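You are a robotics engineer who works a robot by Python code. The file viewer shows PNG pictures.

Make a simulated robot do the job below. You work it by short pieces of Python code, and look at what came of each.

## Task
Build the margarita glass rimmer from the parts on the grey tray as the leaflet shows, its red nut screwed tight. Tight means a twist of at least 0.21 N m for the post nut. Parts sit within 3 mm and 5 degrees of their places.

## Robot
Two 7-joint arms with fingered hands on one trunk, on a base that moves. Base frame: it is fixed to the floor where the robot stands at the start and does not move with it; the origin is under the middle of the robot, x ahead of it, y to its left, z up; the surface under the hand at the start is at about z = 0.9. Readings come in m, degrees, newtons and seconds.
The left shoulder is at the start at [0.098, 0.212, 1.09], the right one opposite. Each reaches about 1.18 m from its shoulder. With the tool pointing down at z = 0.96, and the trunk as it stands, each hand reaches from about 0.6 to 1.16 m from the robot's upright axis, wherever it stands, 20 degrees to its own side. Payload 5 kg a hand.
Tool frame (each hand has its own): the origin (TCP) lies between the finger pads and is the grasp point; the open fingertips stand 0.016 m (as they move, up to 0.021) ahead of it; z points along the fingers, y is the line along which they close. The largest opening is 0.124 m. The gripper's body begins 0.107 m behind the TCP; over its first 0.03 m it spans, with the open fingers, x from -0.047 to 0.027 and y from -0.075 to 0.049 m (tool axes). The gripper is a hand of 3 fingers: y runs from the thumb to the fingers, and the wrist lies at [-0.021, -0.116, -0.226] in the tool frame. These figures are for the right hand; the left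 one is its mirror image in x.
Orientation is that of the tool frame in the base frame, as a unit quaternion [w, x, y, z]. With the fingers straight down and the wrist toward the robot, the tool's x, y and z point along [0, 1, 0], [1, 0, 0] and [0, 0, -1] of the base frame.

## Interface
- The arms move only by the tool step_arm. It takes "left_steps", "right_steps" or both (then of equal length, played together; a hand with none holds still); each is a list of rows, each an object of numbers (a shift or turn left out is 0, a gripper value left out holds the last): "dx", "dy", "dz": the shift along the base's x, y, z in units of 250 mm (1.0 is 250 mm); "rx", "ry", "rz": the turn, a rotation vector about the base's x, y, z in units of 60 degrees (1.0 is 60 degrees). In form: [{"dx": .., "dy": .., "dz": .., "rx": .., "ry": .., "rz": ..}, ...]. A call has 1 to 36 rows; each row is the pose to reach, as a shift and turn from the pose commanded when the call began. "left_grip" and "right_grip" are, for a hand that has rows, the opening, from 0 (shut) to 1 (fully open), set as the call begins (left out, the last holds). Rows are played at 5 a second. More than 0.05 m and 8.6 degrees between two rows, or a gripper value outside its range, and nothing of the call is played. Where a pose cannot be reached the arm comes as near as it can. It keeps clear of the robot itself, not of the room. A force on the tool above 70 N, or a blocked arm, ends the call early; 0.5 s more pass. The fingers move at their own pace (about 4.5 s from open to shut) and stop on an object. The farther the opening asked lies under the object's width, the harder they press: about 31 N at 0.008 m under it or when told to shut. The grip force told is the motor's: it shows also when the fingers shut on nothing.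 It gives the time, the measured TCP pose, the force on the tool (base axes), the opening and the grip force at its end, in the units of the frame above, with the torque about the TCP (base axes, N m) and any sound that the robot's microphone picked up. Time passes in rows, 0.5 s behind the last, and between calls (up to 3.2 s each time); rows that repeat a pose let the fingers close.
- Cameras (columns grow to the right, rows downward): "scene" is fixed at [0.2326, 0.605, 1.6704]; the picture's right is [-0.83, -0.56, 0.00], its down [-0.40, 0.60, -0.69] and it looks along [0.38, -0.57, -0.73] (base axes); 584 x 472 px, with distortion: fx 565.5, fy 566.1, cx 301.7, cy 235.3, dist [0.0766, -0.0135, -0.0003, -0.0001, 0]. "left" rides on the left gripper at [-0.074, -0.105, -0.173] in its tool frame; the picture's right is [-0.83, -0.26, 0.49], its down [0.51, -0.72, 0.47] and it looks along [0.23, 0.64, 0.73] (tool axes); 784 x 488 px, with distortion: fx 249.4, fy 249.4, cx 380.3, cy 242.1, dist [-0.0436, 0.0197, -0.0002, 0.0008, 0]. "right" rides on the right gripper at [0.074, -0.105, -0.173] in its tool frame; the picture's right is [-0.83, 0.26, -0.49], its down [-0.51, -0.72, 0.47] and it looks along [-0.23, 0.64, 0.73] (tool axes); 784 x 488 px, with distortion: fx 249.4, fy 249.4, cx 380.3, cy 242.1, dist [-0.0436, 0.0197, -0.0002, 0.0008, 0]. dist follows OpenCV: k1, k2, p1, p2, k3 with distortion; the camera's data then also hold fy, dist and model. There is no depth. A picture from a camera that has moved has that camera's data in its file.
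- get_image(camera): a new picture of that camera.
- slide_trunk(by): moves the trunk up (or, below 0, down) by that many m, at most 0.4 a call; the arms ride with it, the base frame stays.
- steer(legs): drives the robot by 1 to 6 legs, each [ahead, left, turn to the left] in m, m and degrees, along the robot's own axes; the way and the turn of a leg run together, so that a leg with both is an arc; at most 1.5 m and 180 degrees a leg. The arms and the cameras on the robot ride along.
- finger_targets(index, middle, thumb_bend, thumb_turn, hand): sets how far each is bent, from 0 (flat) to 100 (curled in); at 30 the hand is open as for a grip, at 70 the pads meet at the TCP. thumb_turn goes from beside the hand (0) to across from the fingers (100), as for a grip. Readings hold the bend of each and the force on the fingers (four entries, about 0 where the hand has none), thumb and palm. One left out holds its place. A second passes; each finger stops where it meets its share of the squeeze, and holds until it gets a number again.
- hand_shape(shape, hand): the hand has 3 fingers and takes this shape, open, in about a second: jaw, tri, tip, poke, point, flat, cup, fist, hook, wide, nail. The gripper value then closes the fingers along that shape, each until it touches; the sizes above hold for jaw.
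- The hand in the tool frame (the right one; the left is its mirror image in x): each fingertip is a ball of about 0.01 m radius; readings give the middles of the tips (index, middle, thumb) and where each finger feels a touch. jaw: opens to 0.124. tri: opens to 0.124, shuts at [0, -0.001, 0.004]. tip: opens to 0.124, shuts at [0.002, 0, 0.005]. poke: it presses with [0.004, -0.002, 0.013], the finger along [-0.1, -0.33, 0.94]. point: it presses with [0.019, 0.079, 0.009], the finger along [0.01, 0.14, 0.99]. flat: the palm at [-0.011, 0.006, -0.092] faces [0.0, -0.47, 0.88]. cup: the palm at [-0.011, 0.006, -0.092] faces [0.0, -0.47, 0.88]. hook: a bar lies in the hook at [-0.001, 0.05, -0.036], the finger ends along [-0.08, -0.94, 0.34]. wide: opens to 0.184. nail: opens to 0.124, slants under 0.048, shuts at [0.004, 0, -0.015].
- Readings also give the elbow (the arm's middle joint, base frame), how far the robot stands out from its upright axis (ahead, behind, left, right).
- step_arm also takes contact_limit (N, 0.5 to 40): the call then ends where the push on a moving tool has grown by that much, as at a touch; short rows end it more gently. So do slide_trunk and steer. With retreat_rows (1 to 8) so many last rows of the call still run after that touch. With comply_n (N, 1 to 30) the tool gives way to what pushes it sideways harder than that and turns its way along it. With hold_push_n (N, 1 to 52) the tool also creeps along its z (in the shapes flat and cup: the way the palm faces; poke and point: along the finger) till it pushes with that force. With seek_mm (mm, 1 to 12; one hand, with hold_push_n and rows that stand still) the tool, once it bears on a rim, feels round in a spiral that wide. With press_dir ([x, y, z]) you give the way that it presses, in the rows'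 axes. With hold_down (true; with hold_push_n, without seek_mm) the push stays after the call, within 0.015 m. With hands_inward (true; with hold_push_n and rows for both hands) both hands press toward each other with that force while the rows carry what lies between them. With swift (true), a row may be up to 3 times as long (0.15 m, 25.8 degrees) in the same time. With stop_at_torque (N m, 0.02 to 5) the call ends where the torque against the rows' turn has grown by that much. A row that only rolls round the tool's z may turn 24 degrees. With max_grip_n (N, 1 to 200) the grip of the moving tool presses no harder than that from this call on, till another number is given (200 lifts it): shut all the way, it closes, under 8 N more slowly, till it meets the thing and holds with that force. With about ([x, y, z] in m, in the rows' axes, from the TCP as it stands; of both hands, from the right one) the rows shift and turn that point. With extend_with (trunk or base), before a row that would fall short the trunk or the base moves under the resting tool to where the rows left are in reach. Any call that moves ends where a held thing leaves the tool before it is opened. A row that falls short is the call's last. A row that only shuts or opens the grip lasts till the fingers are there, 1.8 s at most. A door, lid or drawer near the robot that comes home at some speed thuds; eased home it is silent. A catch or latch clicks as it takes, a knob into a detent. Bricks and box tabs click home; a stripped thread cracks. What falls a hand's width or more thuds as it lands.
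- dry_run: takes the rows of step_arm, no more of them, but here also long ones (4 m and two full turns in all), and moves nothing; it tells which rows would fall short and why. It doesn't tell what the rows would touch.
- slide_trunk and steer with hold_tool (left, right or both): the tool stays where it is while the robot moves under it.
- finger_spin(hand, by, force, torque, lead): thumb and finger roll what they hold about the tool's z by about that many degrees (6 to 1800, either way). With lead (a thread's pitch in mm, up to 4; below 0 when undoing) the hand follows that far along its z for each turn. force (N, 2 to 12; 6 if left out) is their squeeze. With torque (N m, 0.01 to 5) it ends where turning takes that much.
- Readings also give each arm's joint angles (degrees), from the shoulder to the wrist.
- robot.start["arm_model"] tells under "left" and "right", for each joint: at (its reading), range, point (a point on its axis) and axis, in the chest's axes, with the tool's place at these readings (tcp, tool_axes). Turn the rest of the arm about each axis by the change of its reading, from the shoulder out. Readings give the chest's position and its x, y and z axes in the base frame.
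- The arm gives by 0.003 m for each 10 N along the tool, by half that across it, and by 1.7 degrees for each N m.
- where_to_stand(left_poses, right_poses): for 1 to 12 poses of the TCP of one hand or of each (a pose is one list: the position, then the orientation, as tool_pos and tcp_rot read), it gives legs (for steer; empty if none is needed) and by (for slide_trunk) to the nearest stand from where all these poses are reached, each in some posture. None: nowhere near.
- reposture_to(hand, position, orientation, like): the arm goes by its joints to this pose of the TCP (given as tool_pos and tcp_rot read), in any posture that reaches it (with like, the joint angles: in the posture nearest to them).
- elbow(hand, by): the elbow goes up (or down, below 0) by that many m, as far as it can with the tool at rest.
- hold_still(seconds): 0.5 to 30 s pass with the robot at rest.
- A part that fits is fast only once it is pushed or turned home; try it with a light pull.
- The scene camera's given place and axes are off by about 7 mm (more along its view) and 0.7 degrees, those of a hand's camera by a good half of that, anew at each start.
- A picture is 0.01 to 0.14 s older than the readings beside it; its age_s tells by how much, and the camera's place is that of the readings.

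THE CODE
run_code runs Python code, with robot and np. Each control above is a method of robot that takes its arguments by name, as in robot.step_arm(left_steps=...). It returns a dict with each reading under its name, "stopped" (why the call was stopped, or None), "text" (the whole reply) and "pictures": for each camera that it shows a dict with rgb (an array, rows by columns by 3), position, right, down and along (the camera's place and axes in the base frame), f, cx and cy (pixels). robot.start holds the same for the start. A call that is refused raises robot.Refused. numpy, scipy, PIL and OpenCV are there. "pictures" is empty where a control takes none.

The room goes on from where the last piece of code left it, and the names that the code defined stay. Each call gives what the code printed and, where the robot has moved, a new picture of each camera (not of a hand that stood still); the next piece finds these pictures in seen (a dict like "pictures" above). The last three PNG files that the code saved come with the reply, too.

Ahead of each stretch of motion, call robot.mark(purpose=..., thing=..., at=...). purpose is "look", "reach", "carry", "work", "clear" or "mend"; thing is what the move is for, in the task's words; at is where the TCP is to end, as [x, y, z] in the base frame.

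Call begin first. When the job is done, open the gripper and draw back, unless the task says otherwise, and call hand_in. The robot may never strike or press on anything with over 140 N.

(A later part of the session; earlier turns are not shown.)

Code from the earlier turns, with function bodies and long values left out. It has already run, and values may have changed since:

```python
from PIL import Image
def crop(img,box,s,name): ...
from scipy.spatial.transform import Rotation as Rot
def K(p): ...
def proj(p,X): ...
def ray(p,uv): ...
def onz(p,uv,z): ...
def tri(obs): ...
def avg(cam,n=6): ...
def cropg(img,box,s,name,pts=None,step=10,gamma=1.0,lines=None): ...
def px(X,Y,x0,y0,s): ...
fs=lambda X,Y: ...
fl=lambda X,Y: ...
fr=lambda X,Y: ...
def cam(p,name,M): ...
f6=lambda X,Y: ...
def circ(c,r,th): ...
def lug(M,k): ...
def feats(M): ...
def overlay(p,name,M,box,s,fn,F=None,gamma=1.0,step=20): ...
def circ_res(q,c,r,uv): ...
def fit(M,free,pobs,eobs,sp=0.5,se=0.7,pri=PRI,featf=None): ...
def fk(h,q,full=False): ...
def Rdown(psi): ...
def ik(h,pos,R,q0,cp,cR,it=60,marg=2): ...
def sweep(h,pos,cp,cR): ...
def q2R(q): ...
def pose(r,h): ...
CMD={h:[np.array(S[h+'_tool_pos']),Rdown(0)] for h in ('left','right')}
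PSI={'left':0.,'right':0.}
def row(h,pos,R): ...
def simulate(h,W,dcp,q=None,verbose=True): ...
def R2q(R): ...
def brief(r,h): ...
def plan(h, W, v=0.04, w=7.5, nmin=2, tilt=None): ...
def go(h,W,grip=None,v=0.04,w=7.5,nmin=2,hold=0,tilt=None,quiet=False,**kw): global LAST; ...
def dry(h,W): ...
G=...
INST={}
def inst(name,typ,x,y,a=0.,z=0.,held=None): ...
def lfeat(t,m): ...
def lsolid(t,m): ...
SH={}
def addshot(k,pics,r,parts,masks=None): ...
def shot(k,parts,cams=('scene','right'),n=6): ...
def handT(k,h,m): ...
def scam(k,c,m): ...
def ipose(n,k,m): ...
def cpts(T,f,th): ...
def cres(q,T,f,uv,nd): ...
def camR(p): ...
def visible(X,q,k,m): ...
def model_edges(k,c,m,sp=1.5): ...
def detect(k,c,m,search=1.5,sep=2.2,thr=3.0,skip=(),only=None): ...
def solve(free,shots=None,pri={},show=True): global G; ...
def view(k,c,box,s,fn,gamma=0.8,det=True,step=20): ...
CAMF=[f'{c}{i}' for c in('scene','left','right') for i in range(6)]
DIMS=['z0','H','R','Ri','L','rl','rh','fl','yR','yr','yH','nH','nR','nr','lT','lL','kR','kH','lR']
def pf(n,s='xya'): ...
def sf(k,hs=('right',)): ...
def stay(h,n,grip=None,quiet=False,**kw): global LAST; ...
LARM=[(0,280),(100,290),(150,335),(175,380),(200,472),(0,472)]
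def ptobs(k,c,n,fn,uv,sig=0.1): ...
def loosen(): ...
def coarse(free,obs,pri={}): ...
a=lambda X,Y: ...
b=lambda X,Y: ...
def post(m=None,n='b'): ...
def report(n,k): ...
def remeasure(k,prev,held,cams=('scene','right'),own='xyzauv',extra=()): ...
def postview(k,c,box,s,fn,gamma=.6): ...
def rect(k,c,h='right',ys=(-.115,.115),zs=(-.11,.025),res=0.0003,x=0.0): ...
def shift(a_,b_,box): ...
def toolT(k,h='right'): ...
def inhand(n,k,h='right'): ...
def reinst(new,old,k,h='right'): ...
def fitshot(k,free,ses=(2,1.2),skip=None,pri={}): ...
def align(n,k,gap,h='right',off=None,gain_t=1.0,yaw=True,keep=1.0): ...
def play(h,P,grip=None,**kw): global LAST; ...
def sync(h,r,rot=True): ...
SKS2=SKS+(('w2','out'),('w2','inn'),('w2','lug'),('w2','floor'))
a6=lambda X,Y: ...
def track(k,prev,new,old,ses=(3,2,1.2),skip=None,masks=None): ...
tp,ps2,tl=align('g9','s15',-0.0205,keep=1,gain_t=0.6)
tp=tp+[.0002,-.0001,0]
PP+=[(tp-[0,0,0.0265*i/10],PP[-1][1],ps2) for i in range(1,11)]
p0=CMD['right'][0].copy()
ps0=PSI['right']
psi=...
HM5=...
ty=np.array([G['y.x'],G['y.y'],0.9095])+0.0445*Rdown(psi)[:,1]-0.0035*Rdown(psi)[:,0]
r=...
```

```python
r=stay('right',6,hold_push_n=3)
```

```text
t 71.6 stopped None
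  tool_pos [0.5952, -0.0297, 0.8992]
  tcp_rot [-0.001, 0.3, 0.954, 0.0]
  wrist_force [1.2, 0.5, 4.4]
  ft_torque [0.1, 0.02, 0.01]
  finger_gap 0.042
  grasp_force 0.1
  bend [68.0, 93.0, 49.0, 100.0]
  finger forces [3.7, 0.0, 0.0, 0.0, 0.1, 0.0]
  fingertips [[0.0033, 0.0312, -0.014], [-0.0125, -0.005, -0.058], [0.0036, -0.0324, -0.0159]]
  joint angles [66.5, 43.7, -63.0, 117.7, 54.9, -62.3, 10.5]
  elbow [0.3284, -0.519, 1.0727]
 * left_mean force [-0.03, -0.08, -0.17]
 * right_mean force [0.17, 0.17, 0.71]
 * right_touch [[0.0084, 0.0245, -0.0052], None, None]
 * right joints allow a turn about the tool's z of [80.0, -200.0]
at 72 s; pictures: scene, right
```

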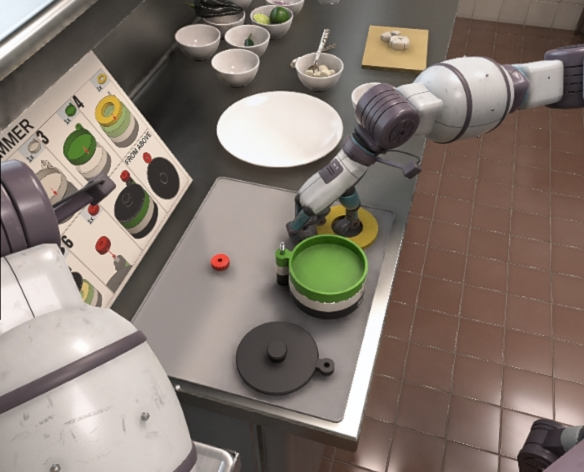

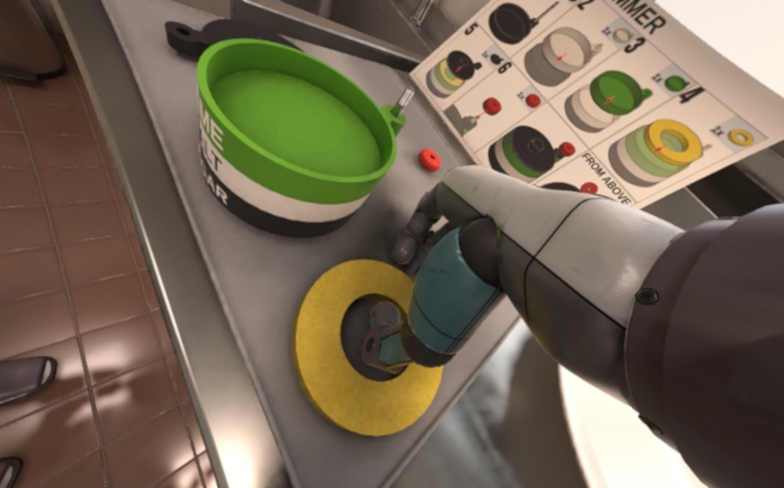

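```python
r=stay('right',11,grip=0.0,max_grip_n=6,hold_push_n=3)
```

```text
t 74.9 stopped None
  tool_pos [0.5955, -0.0305, 0.8991]
  tcp_rot [-0.001, 0.301, 0.954, 0.0]
  wrist_force [0.3, 0.6, 2.6]
  ft_torque [0.01, -0.02, 0.0]
  finger_gap 0.0226
  grasp_force 6.3
  bend [73.0, 100.0, 50.0, 100.0]
  finger forces [7.9, 0.2, 0.1, 0.0, 5.5, 0.0]
  fingertips [[0.0052, 0.02, -0.0145], [-0.0129, -0.0027, -0.0706], [0.0026, -0.0225, -0.0172]]
  joint angles [66.5, 43.7, -63.0, 117.8, 54.8, -62.4, 10.6]
  elbow [0.3289, -0.5194, 1.0724]
 * left_mean force [0.03, 0.19, 0.17]
 * right_mean force [0.46, 0.33, 2.77]
 * right_touch [[0.0078, 0.0133, -0.0124], None, [0.0021, -0.0145, -0.0163]]
 * right joints allow a turn about the tool's z of [80.0, -200.0]
at 75 s; pictures: scene, right
```

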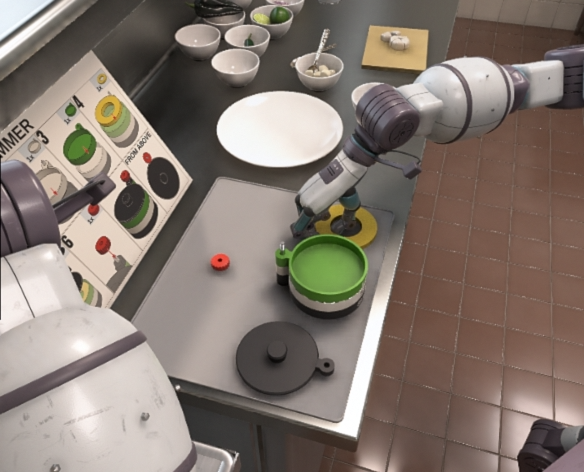

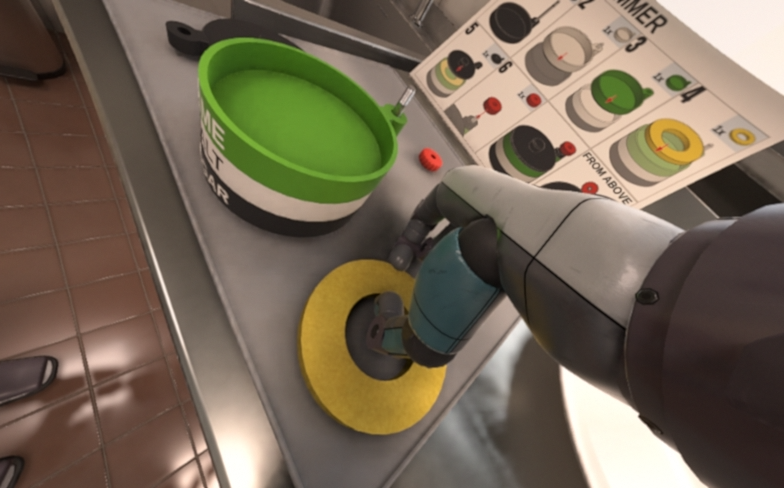

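```python
robot.mark(purpose='carry',thing='yellow sponge ring',at=[0.545,0.118,0.975])
p0=CMD['right'][0].copy()
r=play('right',plan('right',[(p0+[0,0,0.025],psi)],v=0.007))
inst('y1','ring',G['y.x']+.003,G['y.y']-.002,z=0.023,held=('right','s18'))
shot('s18',['b','l','n','w2','gs','y1'])
HM6=[(384,258),(420,190),(460,160),(784,190),(784,488),(690,488),(630,410),(560,365),(505,305),(452,360),(425,370),(395,365),(362,352),(360,330),(370,315),(370,292),(394,288),(406,305),(410,275),(395,275)]
SH['s18']['masks']={'right':[HM6],'scene':[[(285,215),(298,175),(360,120),(400,150),(364,185),(364,215),(340,226),(328,208),(320,230),(295,234)],LARM]}
view('s18','right',(270,190,470,450),5,'c.png',gamma=.6); view('s18','scene',(280,170,400,270),10,'b.png',gamma=.6)
```

```text
6 rows
t 76.5 stopped None
  tool_pos [0.5952, -0.0294, 0.9222]
  tcp_rot [-0.001, 0.3, 0.954, -0.001]
  wrist_force [-0.2, -0.2, 0.2]
  ft_torque [0.0, -0.02, -0.02]
  finger_gap 0.0224
  grasp_force 6.4
  bend [72.0, 100.0, 50.0, 100.0]
  finger forces [4.7, 0.0, 0.0, 0.0, 4.7, 0.1]
  fingertips [[0.0052, 0.02, -0.0145], [-0.0129, -0.0027, -0.0706], [0.0026, -0.0225, -0.0172]]
  joint angles [68.0, 43.8, -62.0, 119.0, 56.4, -64.4, 11.2]
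  elbow [0.3325, -0.519, 1.0819]
 * right_touch [[0.0051, 0.0126, -0.0154], None, [0.0022, -0.0143, -0.0167]]
 * right joints allow a turn about the tool's z of [80.0, -200.0]
at 76 s; pictures: scene, right, c.png, b.png
```

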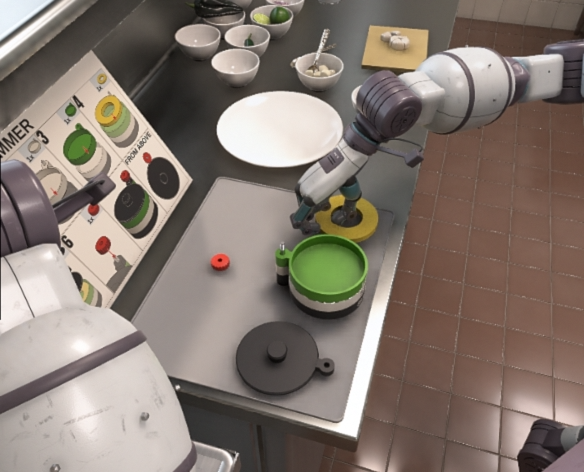

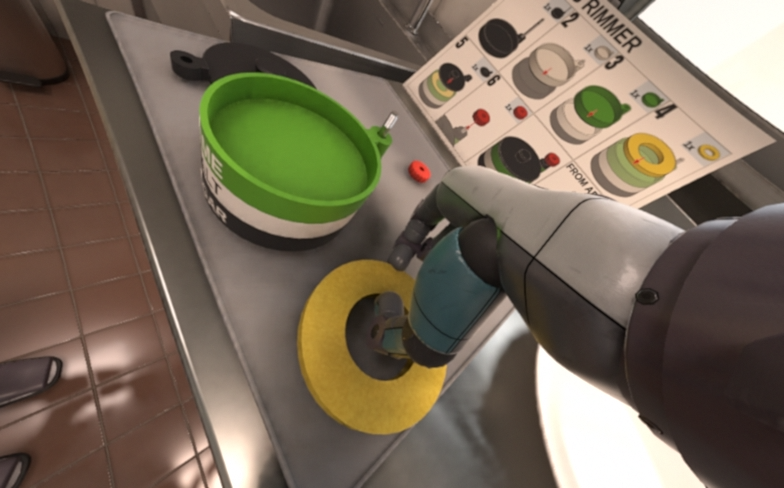

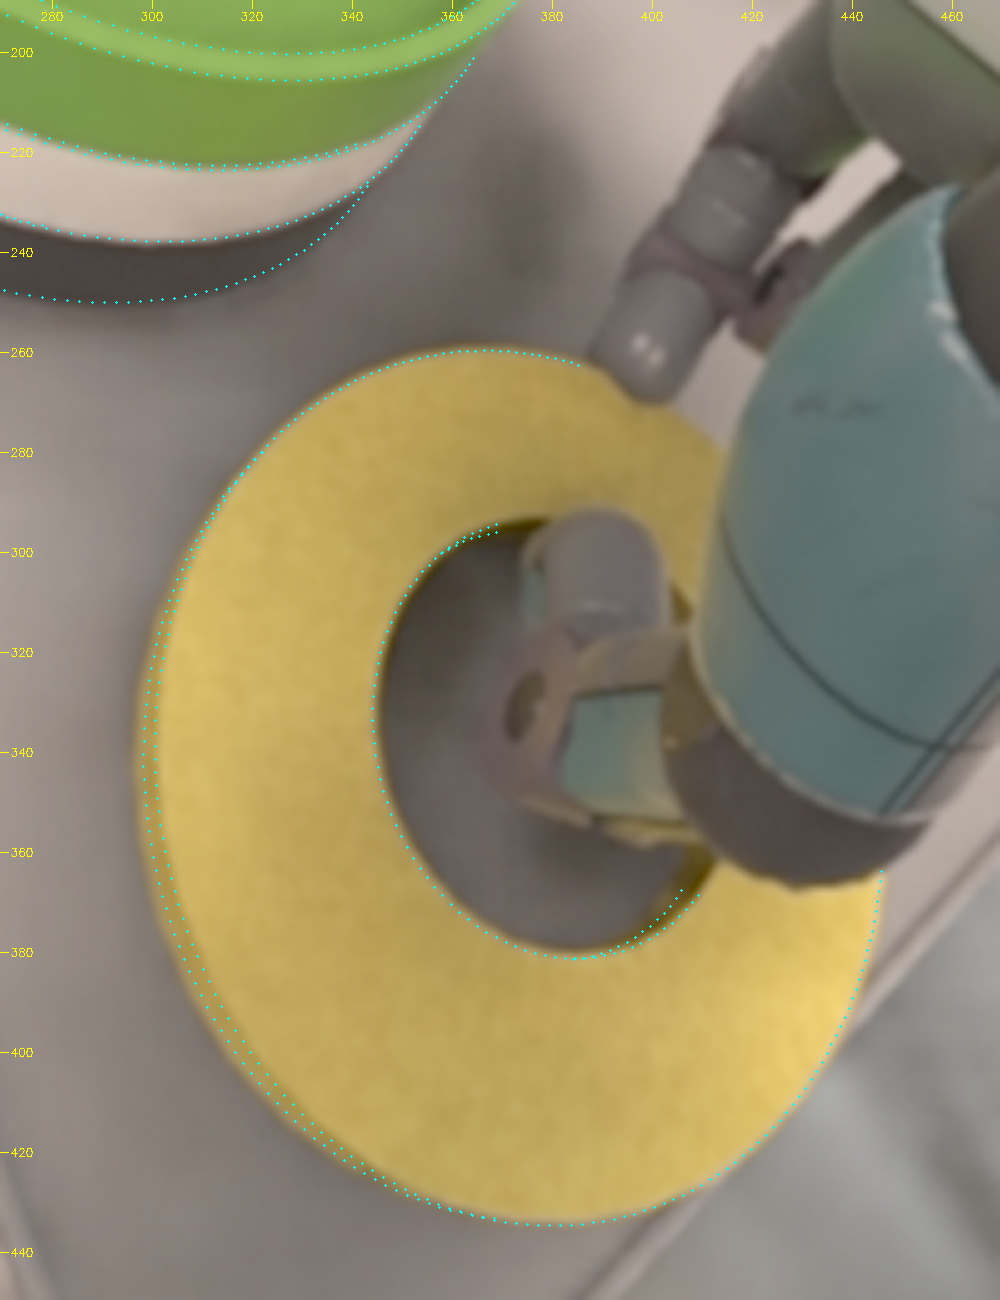

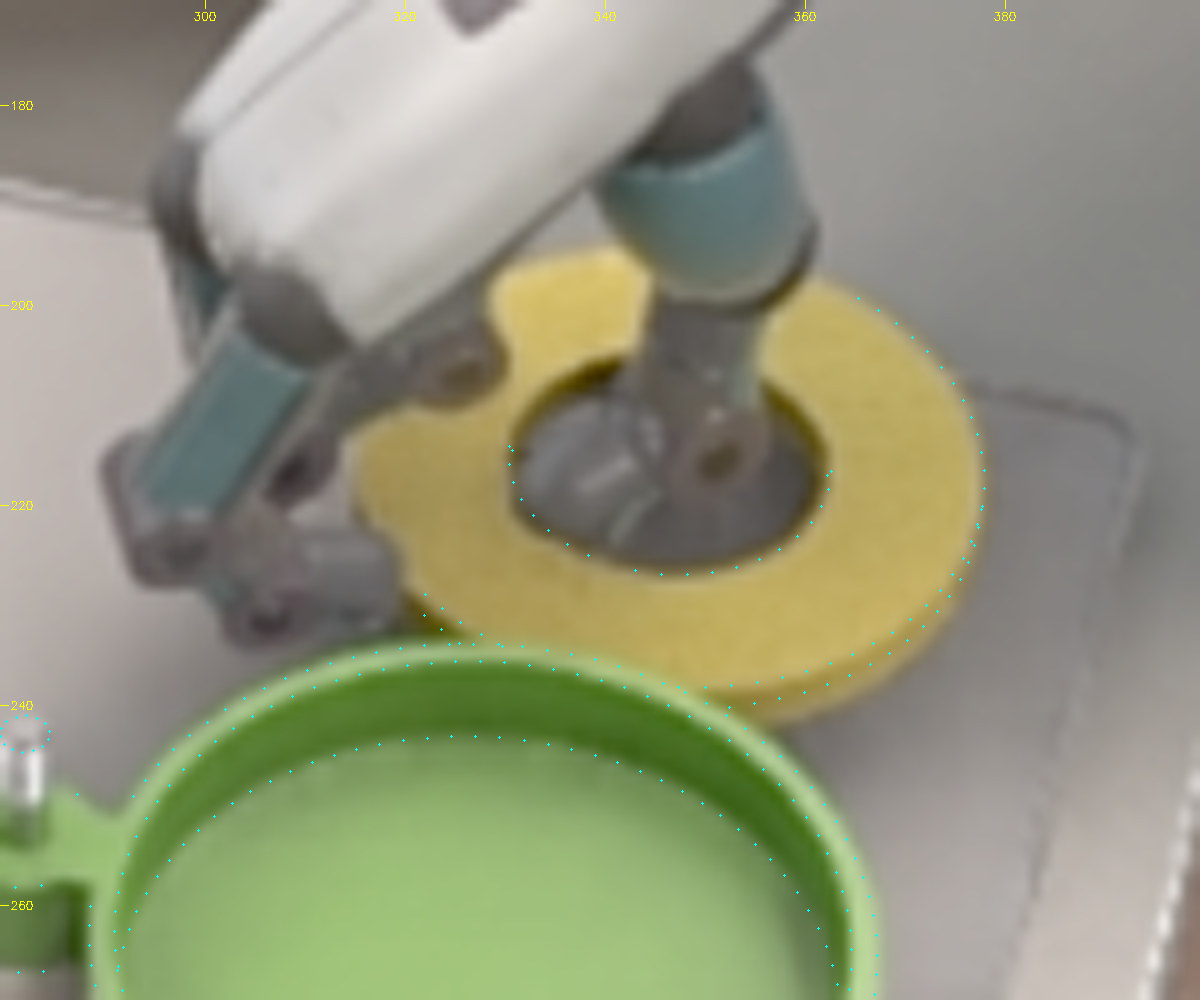

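```python
G.update(yB=-0.004,lB=-0.003,lD=-0.002,lT=0.002,kR2=0.015,kH2=0.018)
_lfeat=lfeat;_lsolid=lsolid
def lfeat(t,m):
    if t=='ring': return dict(out=(0,m['yH'],m['yR']),inn=(0,m['yH'],m['yr']),bot=(0,m['yB'],m['yR']),inbot=(0,m['yB'],m['yr']))
    if t=='lid':
        L=m['L']; return dict(out=(0,m['lT'],m['lR']),bot=(0,m['lD'],m['lR']),lug=(L,m['lL'],m['rl']),hole=(L,m['lL'],m['rh']),lugbot=(L,m['lB'],m['rl']),knob=(0,m['kH2'],m['kR2']))
    return _lfeat(t,m)
def lsolid(t,m):
    if t=='ring': return [(0,m['yr'],m['yR'],m['yB'],m['yH'])]
    if t=='lid': return [(0,-1,m['lR'],m['lD'],m['lT']),(0,-1,m['kR2'],0,m['kH2']),(m['L'],m['rh'],m['rl'],m['lB'],m['lL'])]
    return _lsolid(t,m)
SK=('foot',('l','knob'),('b','bot'),('b','lugbot'),('y','inbot'))
SKS=SK+(('b','out'),('b','lug'),('b','inn')); SKS2=SKS+(('w2','out'),('w2','inn'),('w2','lug'),('w2','floor'))
inst('w3','tray',G['w2.x'],G['w2.y'],G['w2.a']); INST['w3']['lev']=1; G['w2.x'],G['w2.y']=.5242,.0804
for k in('s17','s18'): SH[k]['parts']=['w3' if n=='w2' else n for n in SH[k]['parts']]
SKS3=SKS+(('w3','out'),('w3','inn'),('w3','lug'),('w3','floor'))
KS=['s0','s1','s2','s3','s7','s8','s17','s18']
FREE=CAMF+[d for d in DIMS if d not in('kR','kH')]+['pH','yB','lB','lD']+pf('w')+pf('g')+pf('b')+pf('l')+pf('y','xy')+pf('n','xy')+sf('s0',('left',))+sum([sf(k) for k in KS],[])+pf('w1','xyzauv')+pf('w2','xyza')+pf('g2')+pf('w3','xy')+pf('gs','xyza')+pf('y1','xyzuv')
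for se in (2,1.2):
    for k in KS:
        for c in SH[k]['pics']: detect(k,c,G,search=se,sep=max(2.0,se*1.3),skip=SK if k in KS[:4] else SKS3,thr=2.5)
    SH['s2']['E']['scene']={}
    solve(FREE,shots=KS,show=se<1.3)
view('s17','right',(160,50,430,270),5.5,'a.png',gamma=.6); view('s18','right',(270,190,470,450),5,'c.png',gamma=.6); view('s8','right',(0,80,270,300),5.5,'b.png',gamma=.5)
```

```text
median px {'s0/scene': (0.08, 1202), 's0/left': (0.08, 734), 's0/right': (0.1, 728), 's1/scene': (0.08, 831), 's1/right': (0.11, 1007), 's2/right': (0.1, 1024), 's3/scene': (0.1, 758), 's3/right': (0.14, 983), 's7/scene': (0.08, 784), 's7/right': (0.12, 1581), 's8/scene': (0.08, 812), 's8/right': (0.1, 1355), 's17/scene': (0.1, 646), 's17/right': (0.09, 1700), 's18/scene': (0.11, 678), 's18/right': (0.1, 1891)}
scene0 -1.6±1.1, scene1 -3.6±1.3, scene2 -2.8±1.3, scene3 0.2±0.6, scene4 10.5±1.0, scene5 4.7±1.0, left0 2.3±1.2, left1 -0.1±1.3, left2 3.1±1.5, left3 -2.6±2.6, left4 5.3±2.6, left5 -0.8±2.4, right0 -2.6±0.9, right1 2.2±0.9, right2 -6.3±1.3, right3 3.3±0.9, right4 -0.5±0.9, right5 -4.3±1.1, z0 911.8±1.7, H 21.7±0.1, R 64.0±0.0, Ri 59.9±0.0, L 77.9±0.1, rl 12.0±0.0, rh 4.2±0.0, fl 2.6±0.1, yR 58.0±0.0, yr 29.7±0.0, yH 4.9±0.2, nH 9.4±0.1, nR 15.9±0.0, nr 3.7±0.1, lT 2.5±0.1, lL 11.0±0.2, lR 63.7±0.1, pH 89.3±0.2, yB -5.7±0.3, lB -0.8±0.3, lD -0.8±0.2, w.x 673.3±0.6, w.y 282.1±0.5, w.a -80.80±0.09°, g.x 707.2±0.4, g.y 45.4±0.4, g.a -72.28±0.10°, b.x 523.6±0.5, b.y 79.3±0.5, b.a 16.89±0.12°, l.x 518.4±0.6, l.y 234.6±0.5, l.a -162.42±0.10°, y.x 567.4±0.4, y.y -64.0±0.4, n.x 709.8±0.5, n.y 136.1±0.5, w1.x 522.7±0.5, w1.y 80.9±0.5, w1.z 103.0±0.2, w1.a 16.82±0.14°, w1.u -0.78±0.16°, w1.v 0.78±0.11°, w2.x 524.4±0.5, w2.y 79.9±0.5, w2.z 0.1±0.1, w2.a 16.49±0.09°, g2.x 703.6±0.4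, g2.y 42.4±0.4, g2.a -70.71±0.12°, w3.x 524.1±0.5, w3.y 79.5±0.5, gs.x 524.2±0.5, gs.y 79.0±0.5, gs.z 0.3±0.2, gs.a 17.58±0.12°, y1.x 570.7±0.4, y1.y -65.0±0.4, y1.z 24.3±0.2, y1.u -0.42±0.13°, y1.v -0.28±0.17°
at 76 s; pictures: a.png, c.png, b.png
```

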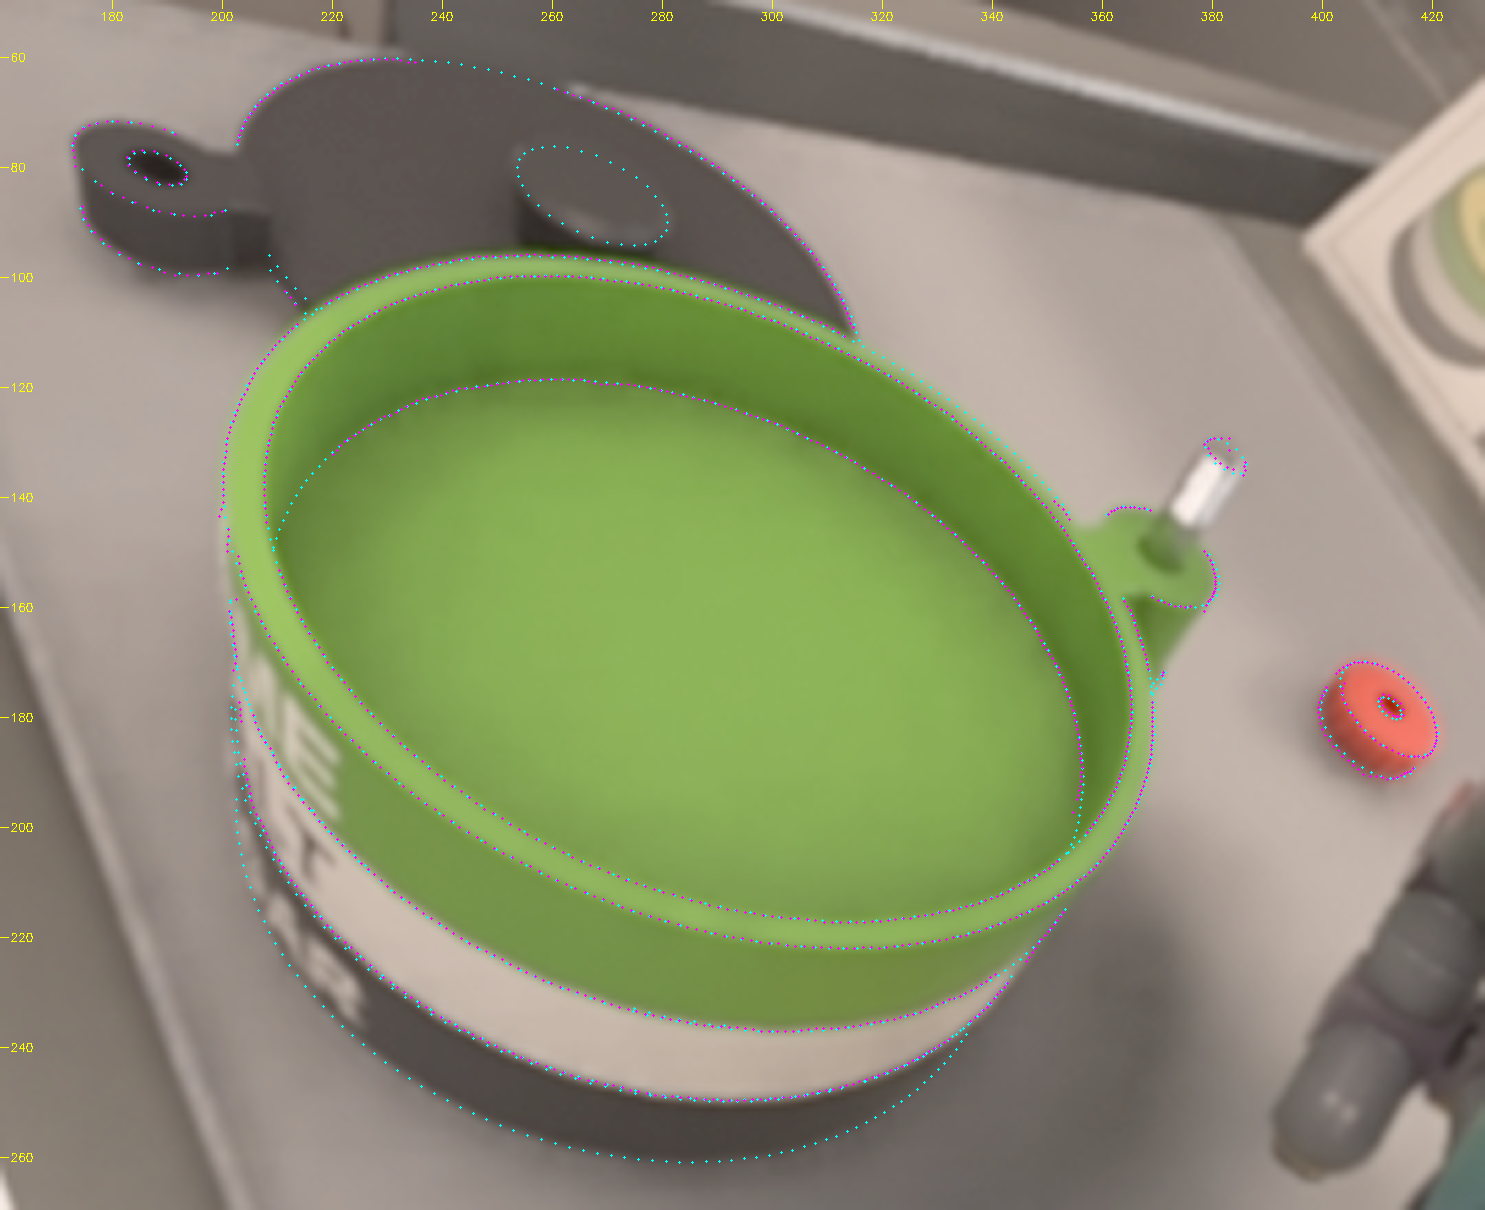

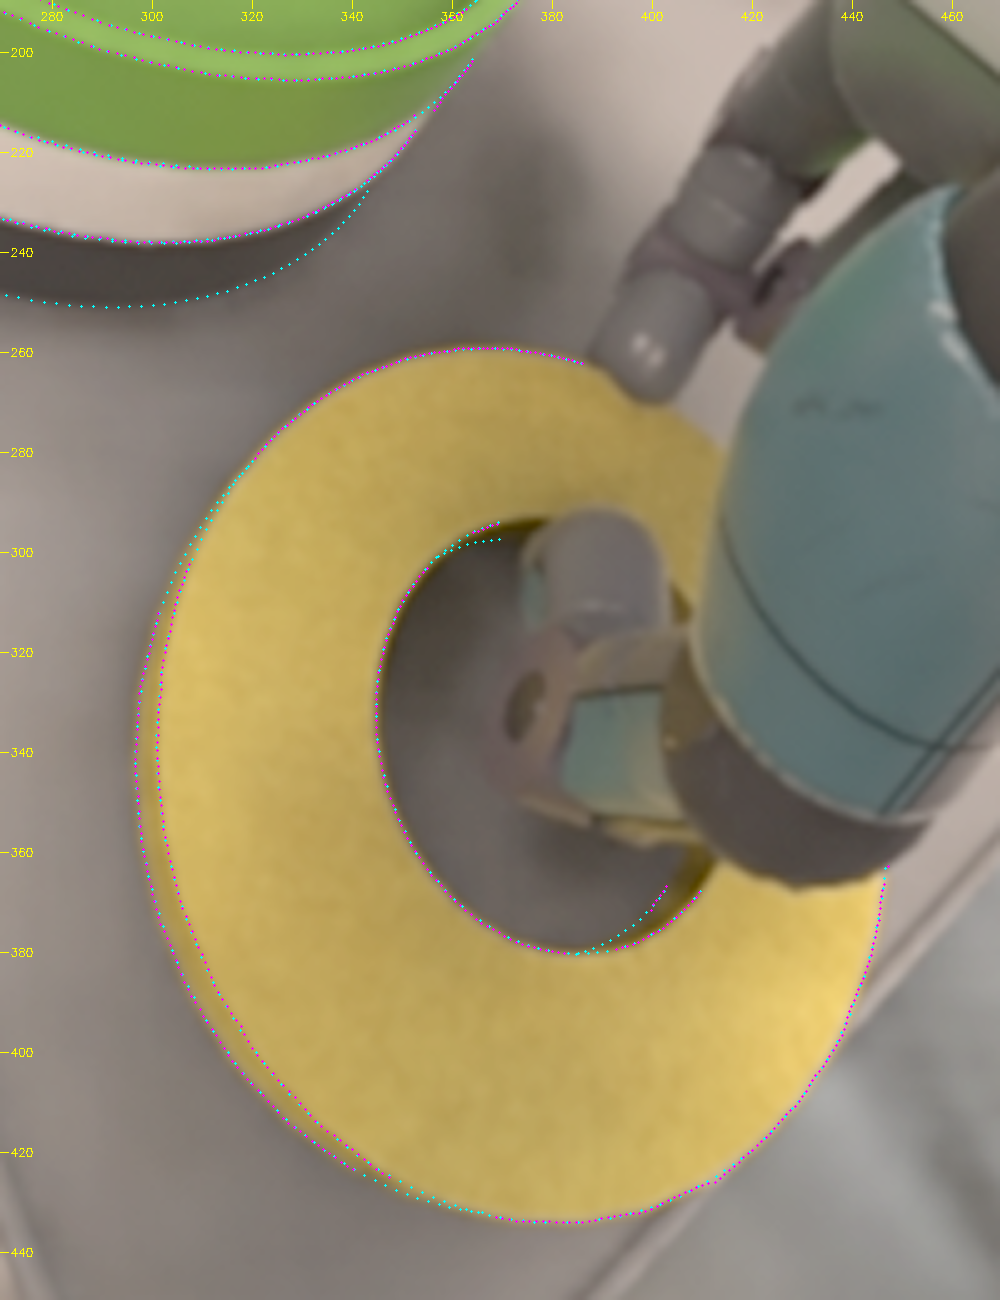

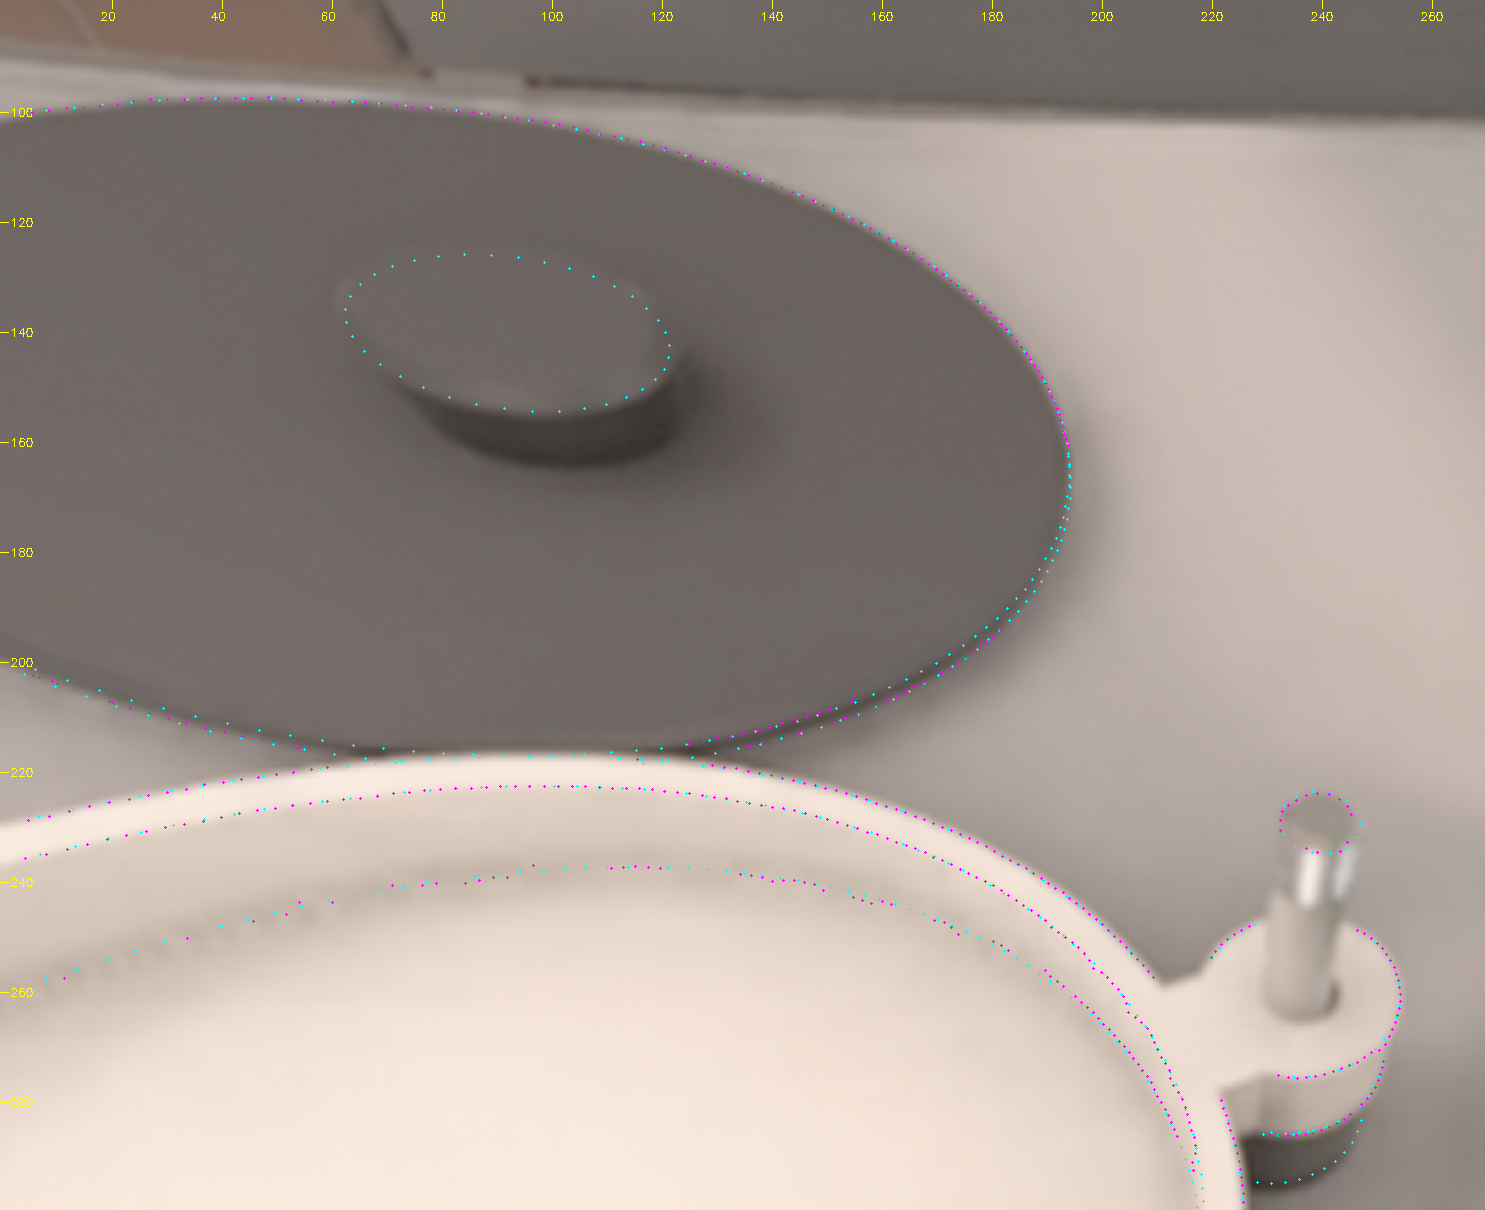

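```python
def ring_target(n,k,psi_t,tilt_deg,dz,keep=0):
    t,R=ipose(n,k,G); p,Rt=toolT(k)
    mid=Rt.T@(t+R[:,2]*(G['yH']+G['yB'])/2-p)
    Rd=Rdown(psi_t); tl=np.cross(Rd[:,1],[0,0,1.])*np.radians(tilt_deg)
    Rn=Rot.from_rotvec(tl).as_matrix()@Rd
    c=np.array([G['gs.x'],G['gs.y'],G['z0']+0.0655-0.001-0.058*np.sin(np.radians(tilt_deg))+0.005+dz])-0.0005*Rd[:,1]
    return c-Rn@mid,tl,c
psi2=63.
tr,tl,c=ring_target('y1','s18',psi2,7.5,0.021); print(tr,np.degrees(tl),(Rot.from_rotvec(tl).as_matrix()@Rdown(psi2))[:,1])
p0=CMD['right'][0].copy()
robot.mark(purpose='carry',thing='yellow sponge ring',at=(tr-[0,0,.021]).tolist())
PP=plan('right',[(np.r_[p0[:2],0.965],psi),(np.r_[p0[:2]+[-0.005,0.018],1.002],psi+2),(tr+[0.012,-0.035,0.012],psi2-1),(tr,psi2)],v=0.022,tilt=tl)
t_,R_=ipose('y1','s18',G); pt,Rt=toolT('s18'); ringpts=(cpts((t_,R_),(0,G['yB'],G['yR']),np.linspace(0,6.28,60))-pt)@Rt
for p,R,_ in PP:
    X=p+ringpts@R.T; d=np.hypot(X[:,0]-G['gs.x'],X[:,1]-G['gs.y']); dp=np.hypot(*(X[:,:2]-post()[:2]).T)
    print(p, 'min z over stack',X[d<0.068,2].min().round(4) if (d<0.068).any() else None,'post dist',dp.min().round(4),X[dp.argmin(),2].round(4))
```

```text
[0.5451 0.1183 0.9887] [ 6.6825 -3.4049  0.    ] [0.4501 0.8834 0.1305]
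[ 0.5955 -0.0305  0.9298] min z over stack None post dist 0.1123 0.9361
[ 0.5955 -0.0305  0.9364] min z over stack None post dist 0.1123 0.9428
[ 0.5955 -0.0305  0.9449] min z over stack None post dist 0.1123 0.9514
[ 0.5955 -0.0305  0.9557] min z over stack None post dist 0.1124 0.9623
[ 0.5954 -0.0302  0.9692] min z over stack None post dist 0.1122 0.9758
[ 0.5939 -0.0244  0.9884] min z over stack None post dist 0.107 0.9951
[ 0.5908 -0.0136  1.0019] min z over stack None post dist 0.0975 1.0088
[0.5864 0.0004 1.002 ] min z over stack 1.0075 post dist 0.0852 1.0091
[0.5798 0.0194 1.0018] min z over stack 1.0054 post dist 0.0692 1.0092
[0.5723 0.0406 1.0016] min z over stack 1.0032 post dist 0.0528 1.0092
[0.5651 0.0607 1.0012] min z over stack 1.0011 post dist 0.039 1.009
[0.5592 0.0775 1.0008] min z over stack 0.9989 post dist 0.0299 1.0085
[0.5547 0.0903 0.9998] min z over stack 0.9962 post dist 0.0243 1.0074
[0.5513 0.1002 0.9967] min z over stack 0.9915 post dist 0.0215 1.004
[0.5487 0.1077 0.9935] min z over stack 0.9875 post dist 0.0201 1.0005
[0.5468 0.1135 0.9909] min z over stack 0.9844 post dist 0.0196 0.9974
[0.5451 0.1183 0.9887] min z over stack 0.9819 post dist 0.0198 0.9952
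at 76 s; pictures: none, as the robot has not moved
```

```python
r=play('right',PP)
shot('s19',SH['s18']['parts']); reinst('y2','y1','s19')
SH['s19']['masks']={'right':[HM6],'scene':[[(262,262),(275,222),(335,160),(385,190),(345,225),(345,262),(318,272),(308,255),(300,278),(272,282)],LARM]}
fitshot('s19',pf('y2','xyzuv'),skip=SKS3)
tr2,tl2,c=ring_target('y2','s19',psi2,7.5,0.0); print(tr2,toolT('s19')[0],CMD['right'][0])
view('s19','right',(270,190,470,450),5,'c.png',gamma=.6); view('s19','scene',(250,190,390,330),9,'b.png',gamma=.6)
```

```text
17 rows
t 80.2 stopped None
  tool_pos [0.5451, 0.1198, 0.9866]
  tcp_rot [0.017, 0.234, 0.97, 0.065]
  wrist_force [-0.2, -0.5, -1.2]
  ft_torque [0.02, -0.01, 0.0]
  finger_gap 0.0224
  grasp_force 6.0
  bend [72.0, 100.0, 50.0, 100.0]
  finger forces [4.6, 0.0, 0.1, 0.1, 4.6, 0.1]
  fingertips [[0.0052, 0.02, -0.0145], [-0.0129, -0.0027, -0.0706], [0.0026, -0.0225, -0.0172]]
  joint angles [70.9, 30.6, -63.8, 123.2, 50.4, -67.4, 17.6]
  elbow [0.3948, -0.4284, 1.0603]
 * right_touch [[0.0065, 0.0121, -0.0151], None, [0.003, -0.014, -0.0161]]
 * right joints allow a turn about the tool's z of [70.0, -200.0]
median px {'s19/scene': (0.15, 508), 's19/right': (0.1, 1090)}
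y2.x 523.5±0.1, y2.y 79.7±0.1, y2.z 82.1±0.1, y2.u 6.51±0.14°, y2.v -3.58±0.17°
[0.5461 0.118  0.9678] [0.546  0.1191 0.9877] [0.5451 0.1183 0.9887]
at 80 s; pictures: scene, right, c.png, b.png
```

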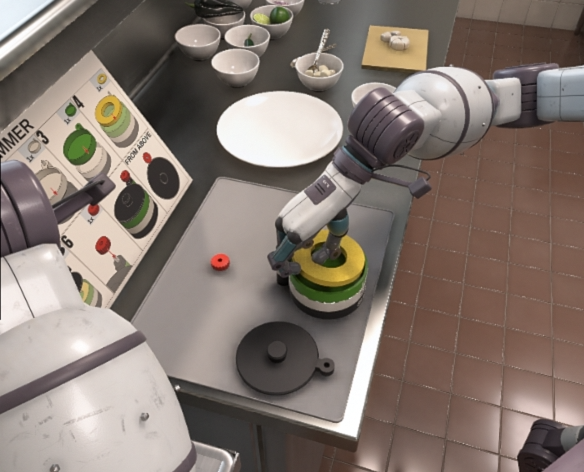

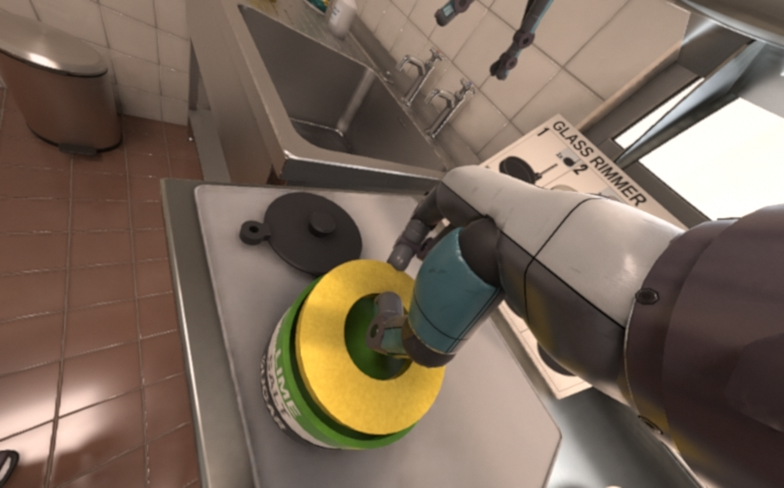

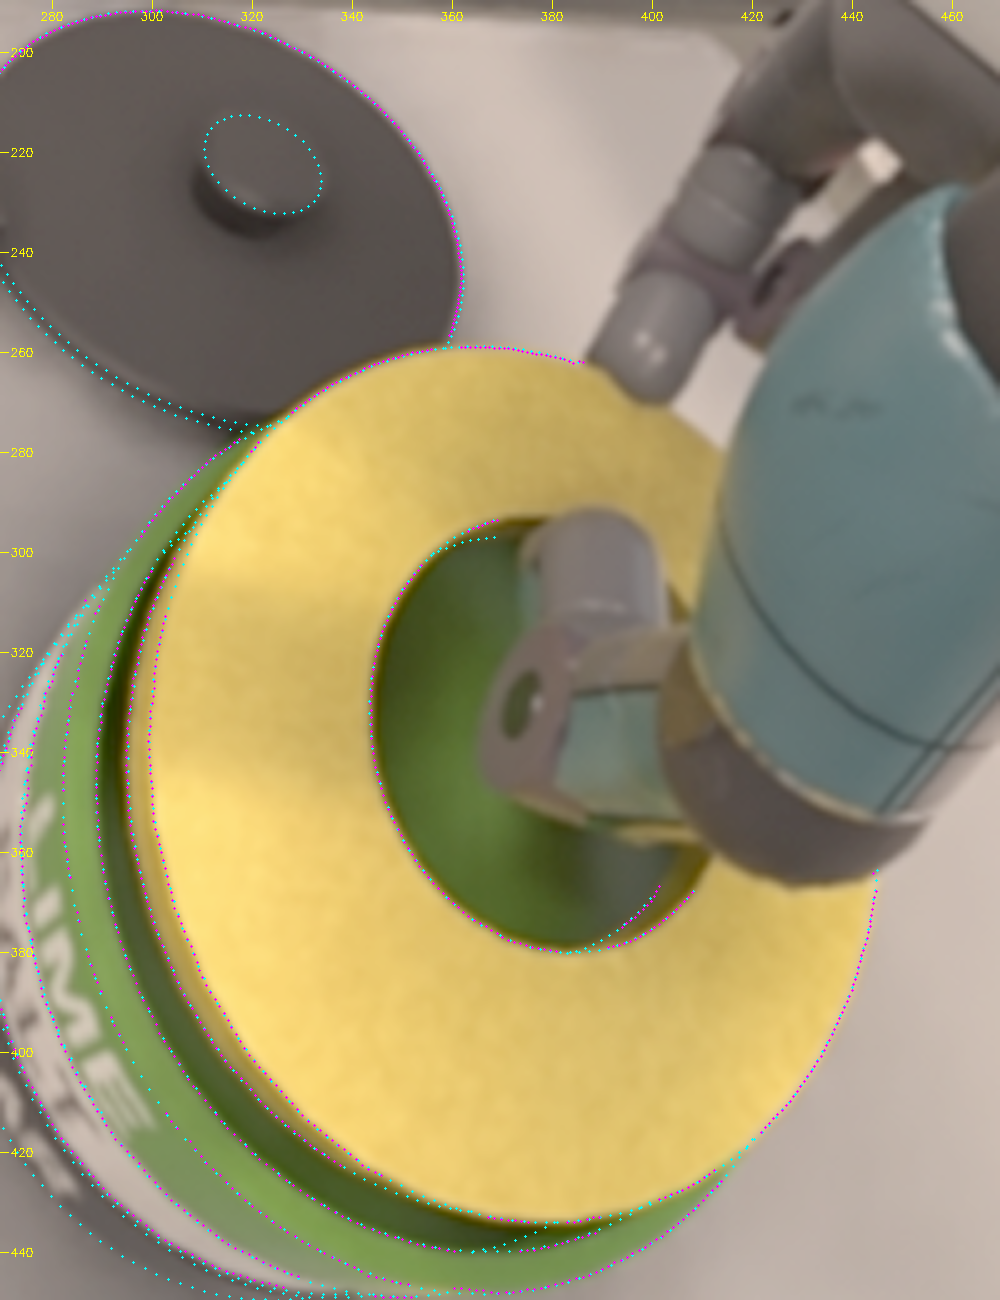

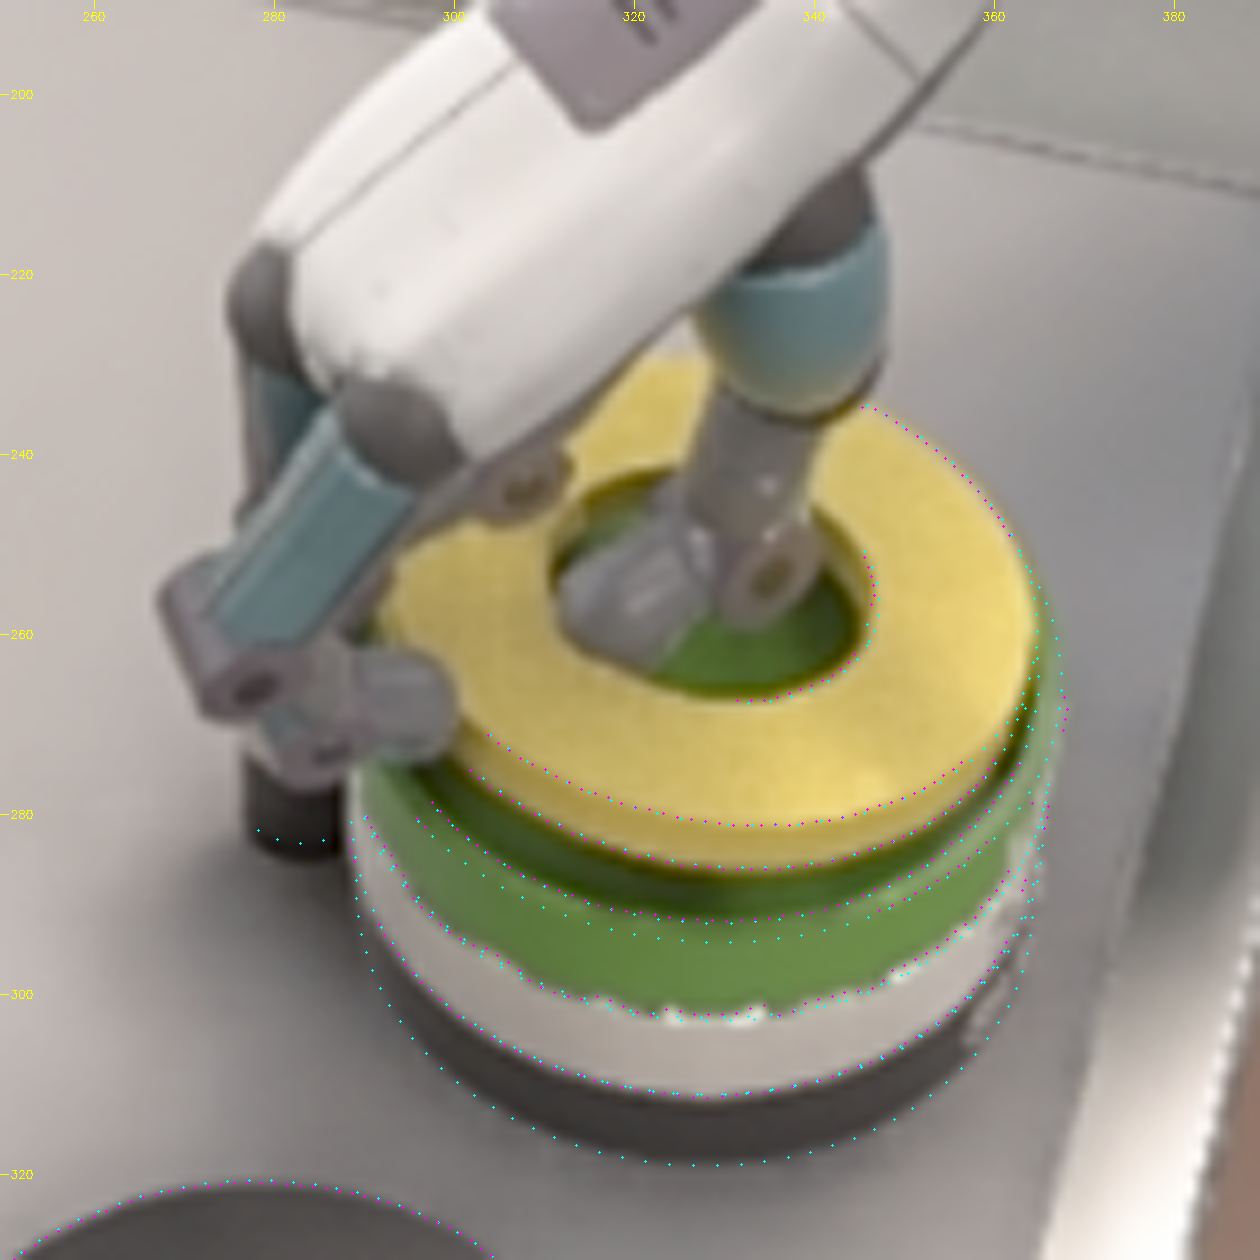

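```python
tgt=tr2+0.7*(CMD['right'][0]-toolT('s19')[0])
r=play('right',plan('right',[(np.r_[tgt[:2],0.984],psi2),(tgt,psi2)],v=0.004),contact_limit=2.5)
shot('s20',SH['s19']['parts']); reinst('y3','y2','s20'); SH['s20']['masks']={'right':[HM6],'scene':[[(262,272),(275,222),(335,160),(385,190),(345,225),(345,272),(318,282),(308,265),(300,288),(272,292)],LARM]}
fitshot('s20',pf('y3','xyzuv'),skip=SKS3)
view('s20','right',(270,190,470,450),5,'c.png',gamma=.6)
```

```text
8 rows
t 82.5 stopped stopped in row 8 (right hand): the force on the tool changed by as much as was asked; the commanded pose now lies on the row's line, as far along as the tool got
  tool_pos [0.5453, 0.1192, 0.9698]
  tcp_rot [0.017, 0.234, 0.97, 0.065]
  wrist_force [-0.4, 0.5, 1.7]
  ft_torque [0.04, -0.01, -0.01]
  finger_gap 0.0225
  grasp_force 5.6
  bend [73.0, 100.0, 50.0, 100.0]
  finger forces [6.0, 0.1, 0.1, 0.1, 5.0, 0.0]
  fingertips [[0.0052, 0.02, -0.0145], [-0.0129, -0.0027, -0.0706], [0.0026, -0.0225, -0.0172]]
  joint angles [69.4, 30.8, -64.5, 122.5, 49.0, -65.9, 16.8]
  elbow [0.3823, -0.4282, 1.053]
 * right_touch [[0.0061, 0.0132, -0.0126], None, [0.0022, -0.0136, -0.0159]]
 * right joints allow a turn about the tool's z of [70.0, -200.0]
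 * stopped in row 8 (right hand) the force on the tool changed by as much as was asked; the commanded pose now lies on the row's line, as far along as the tool got
median px {'s20/scene': (0.15, 433), 's20/right': (0.12, 1013)}
y3.x 523.6±0.1, y3.y 79.6±0.0, y3.z 63.4±0.1, y3.u 7.03±0.15°, y3.v -4.06±0.22°
at 83 s; pictures: scene, right, c.png
```

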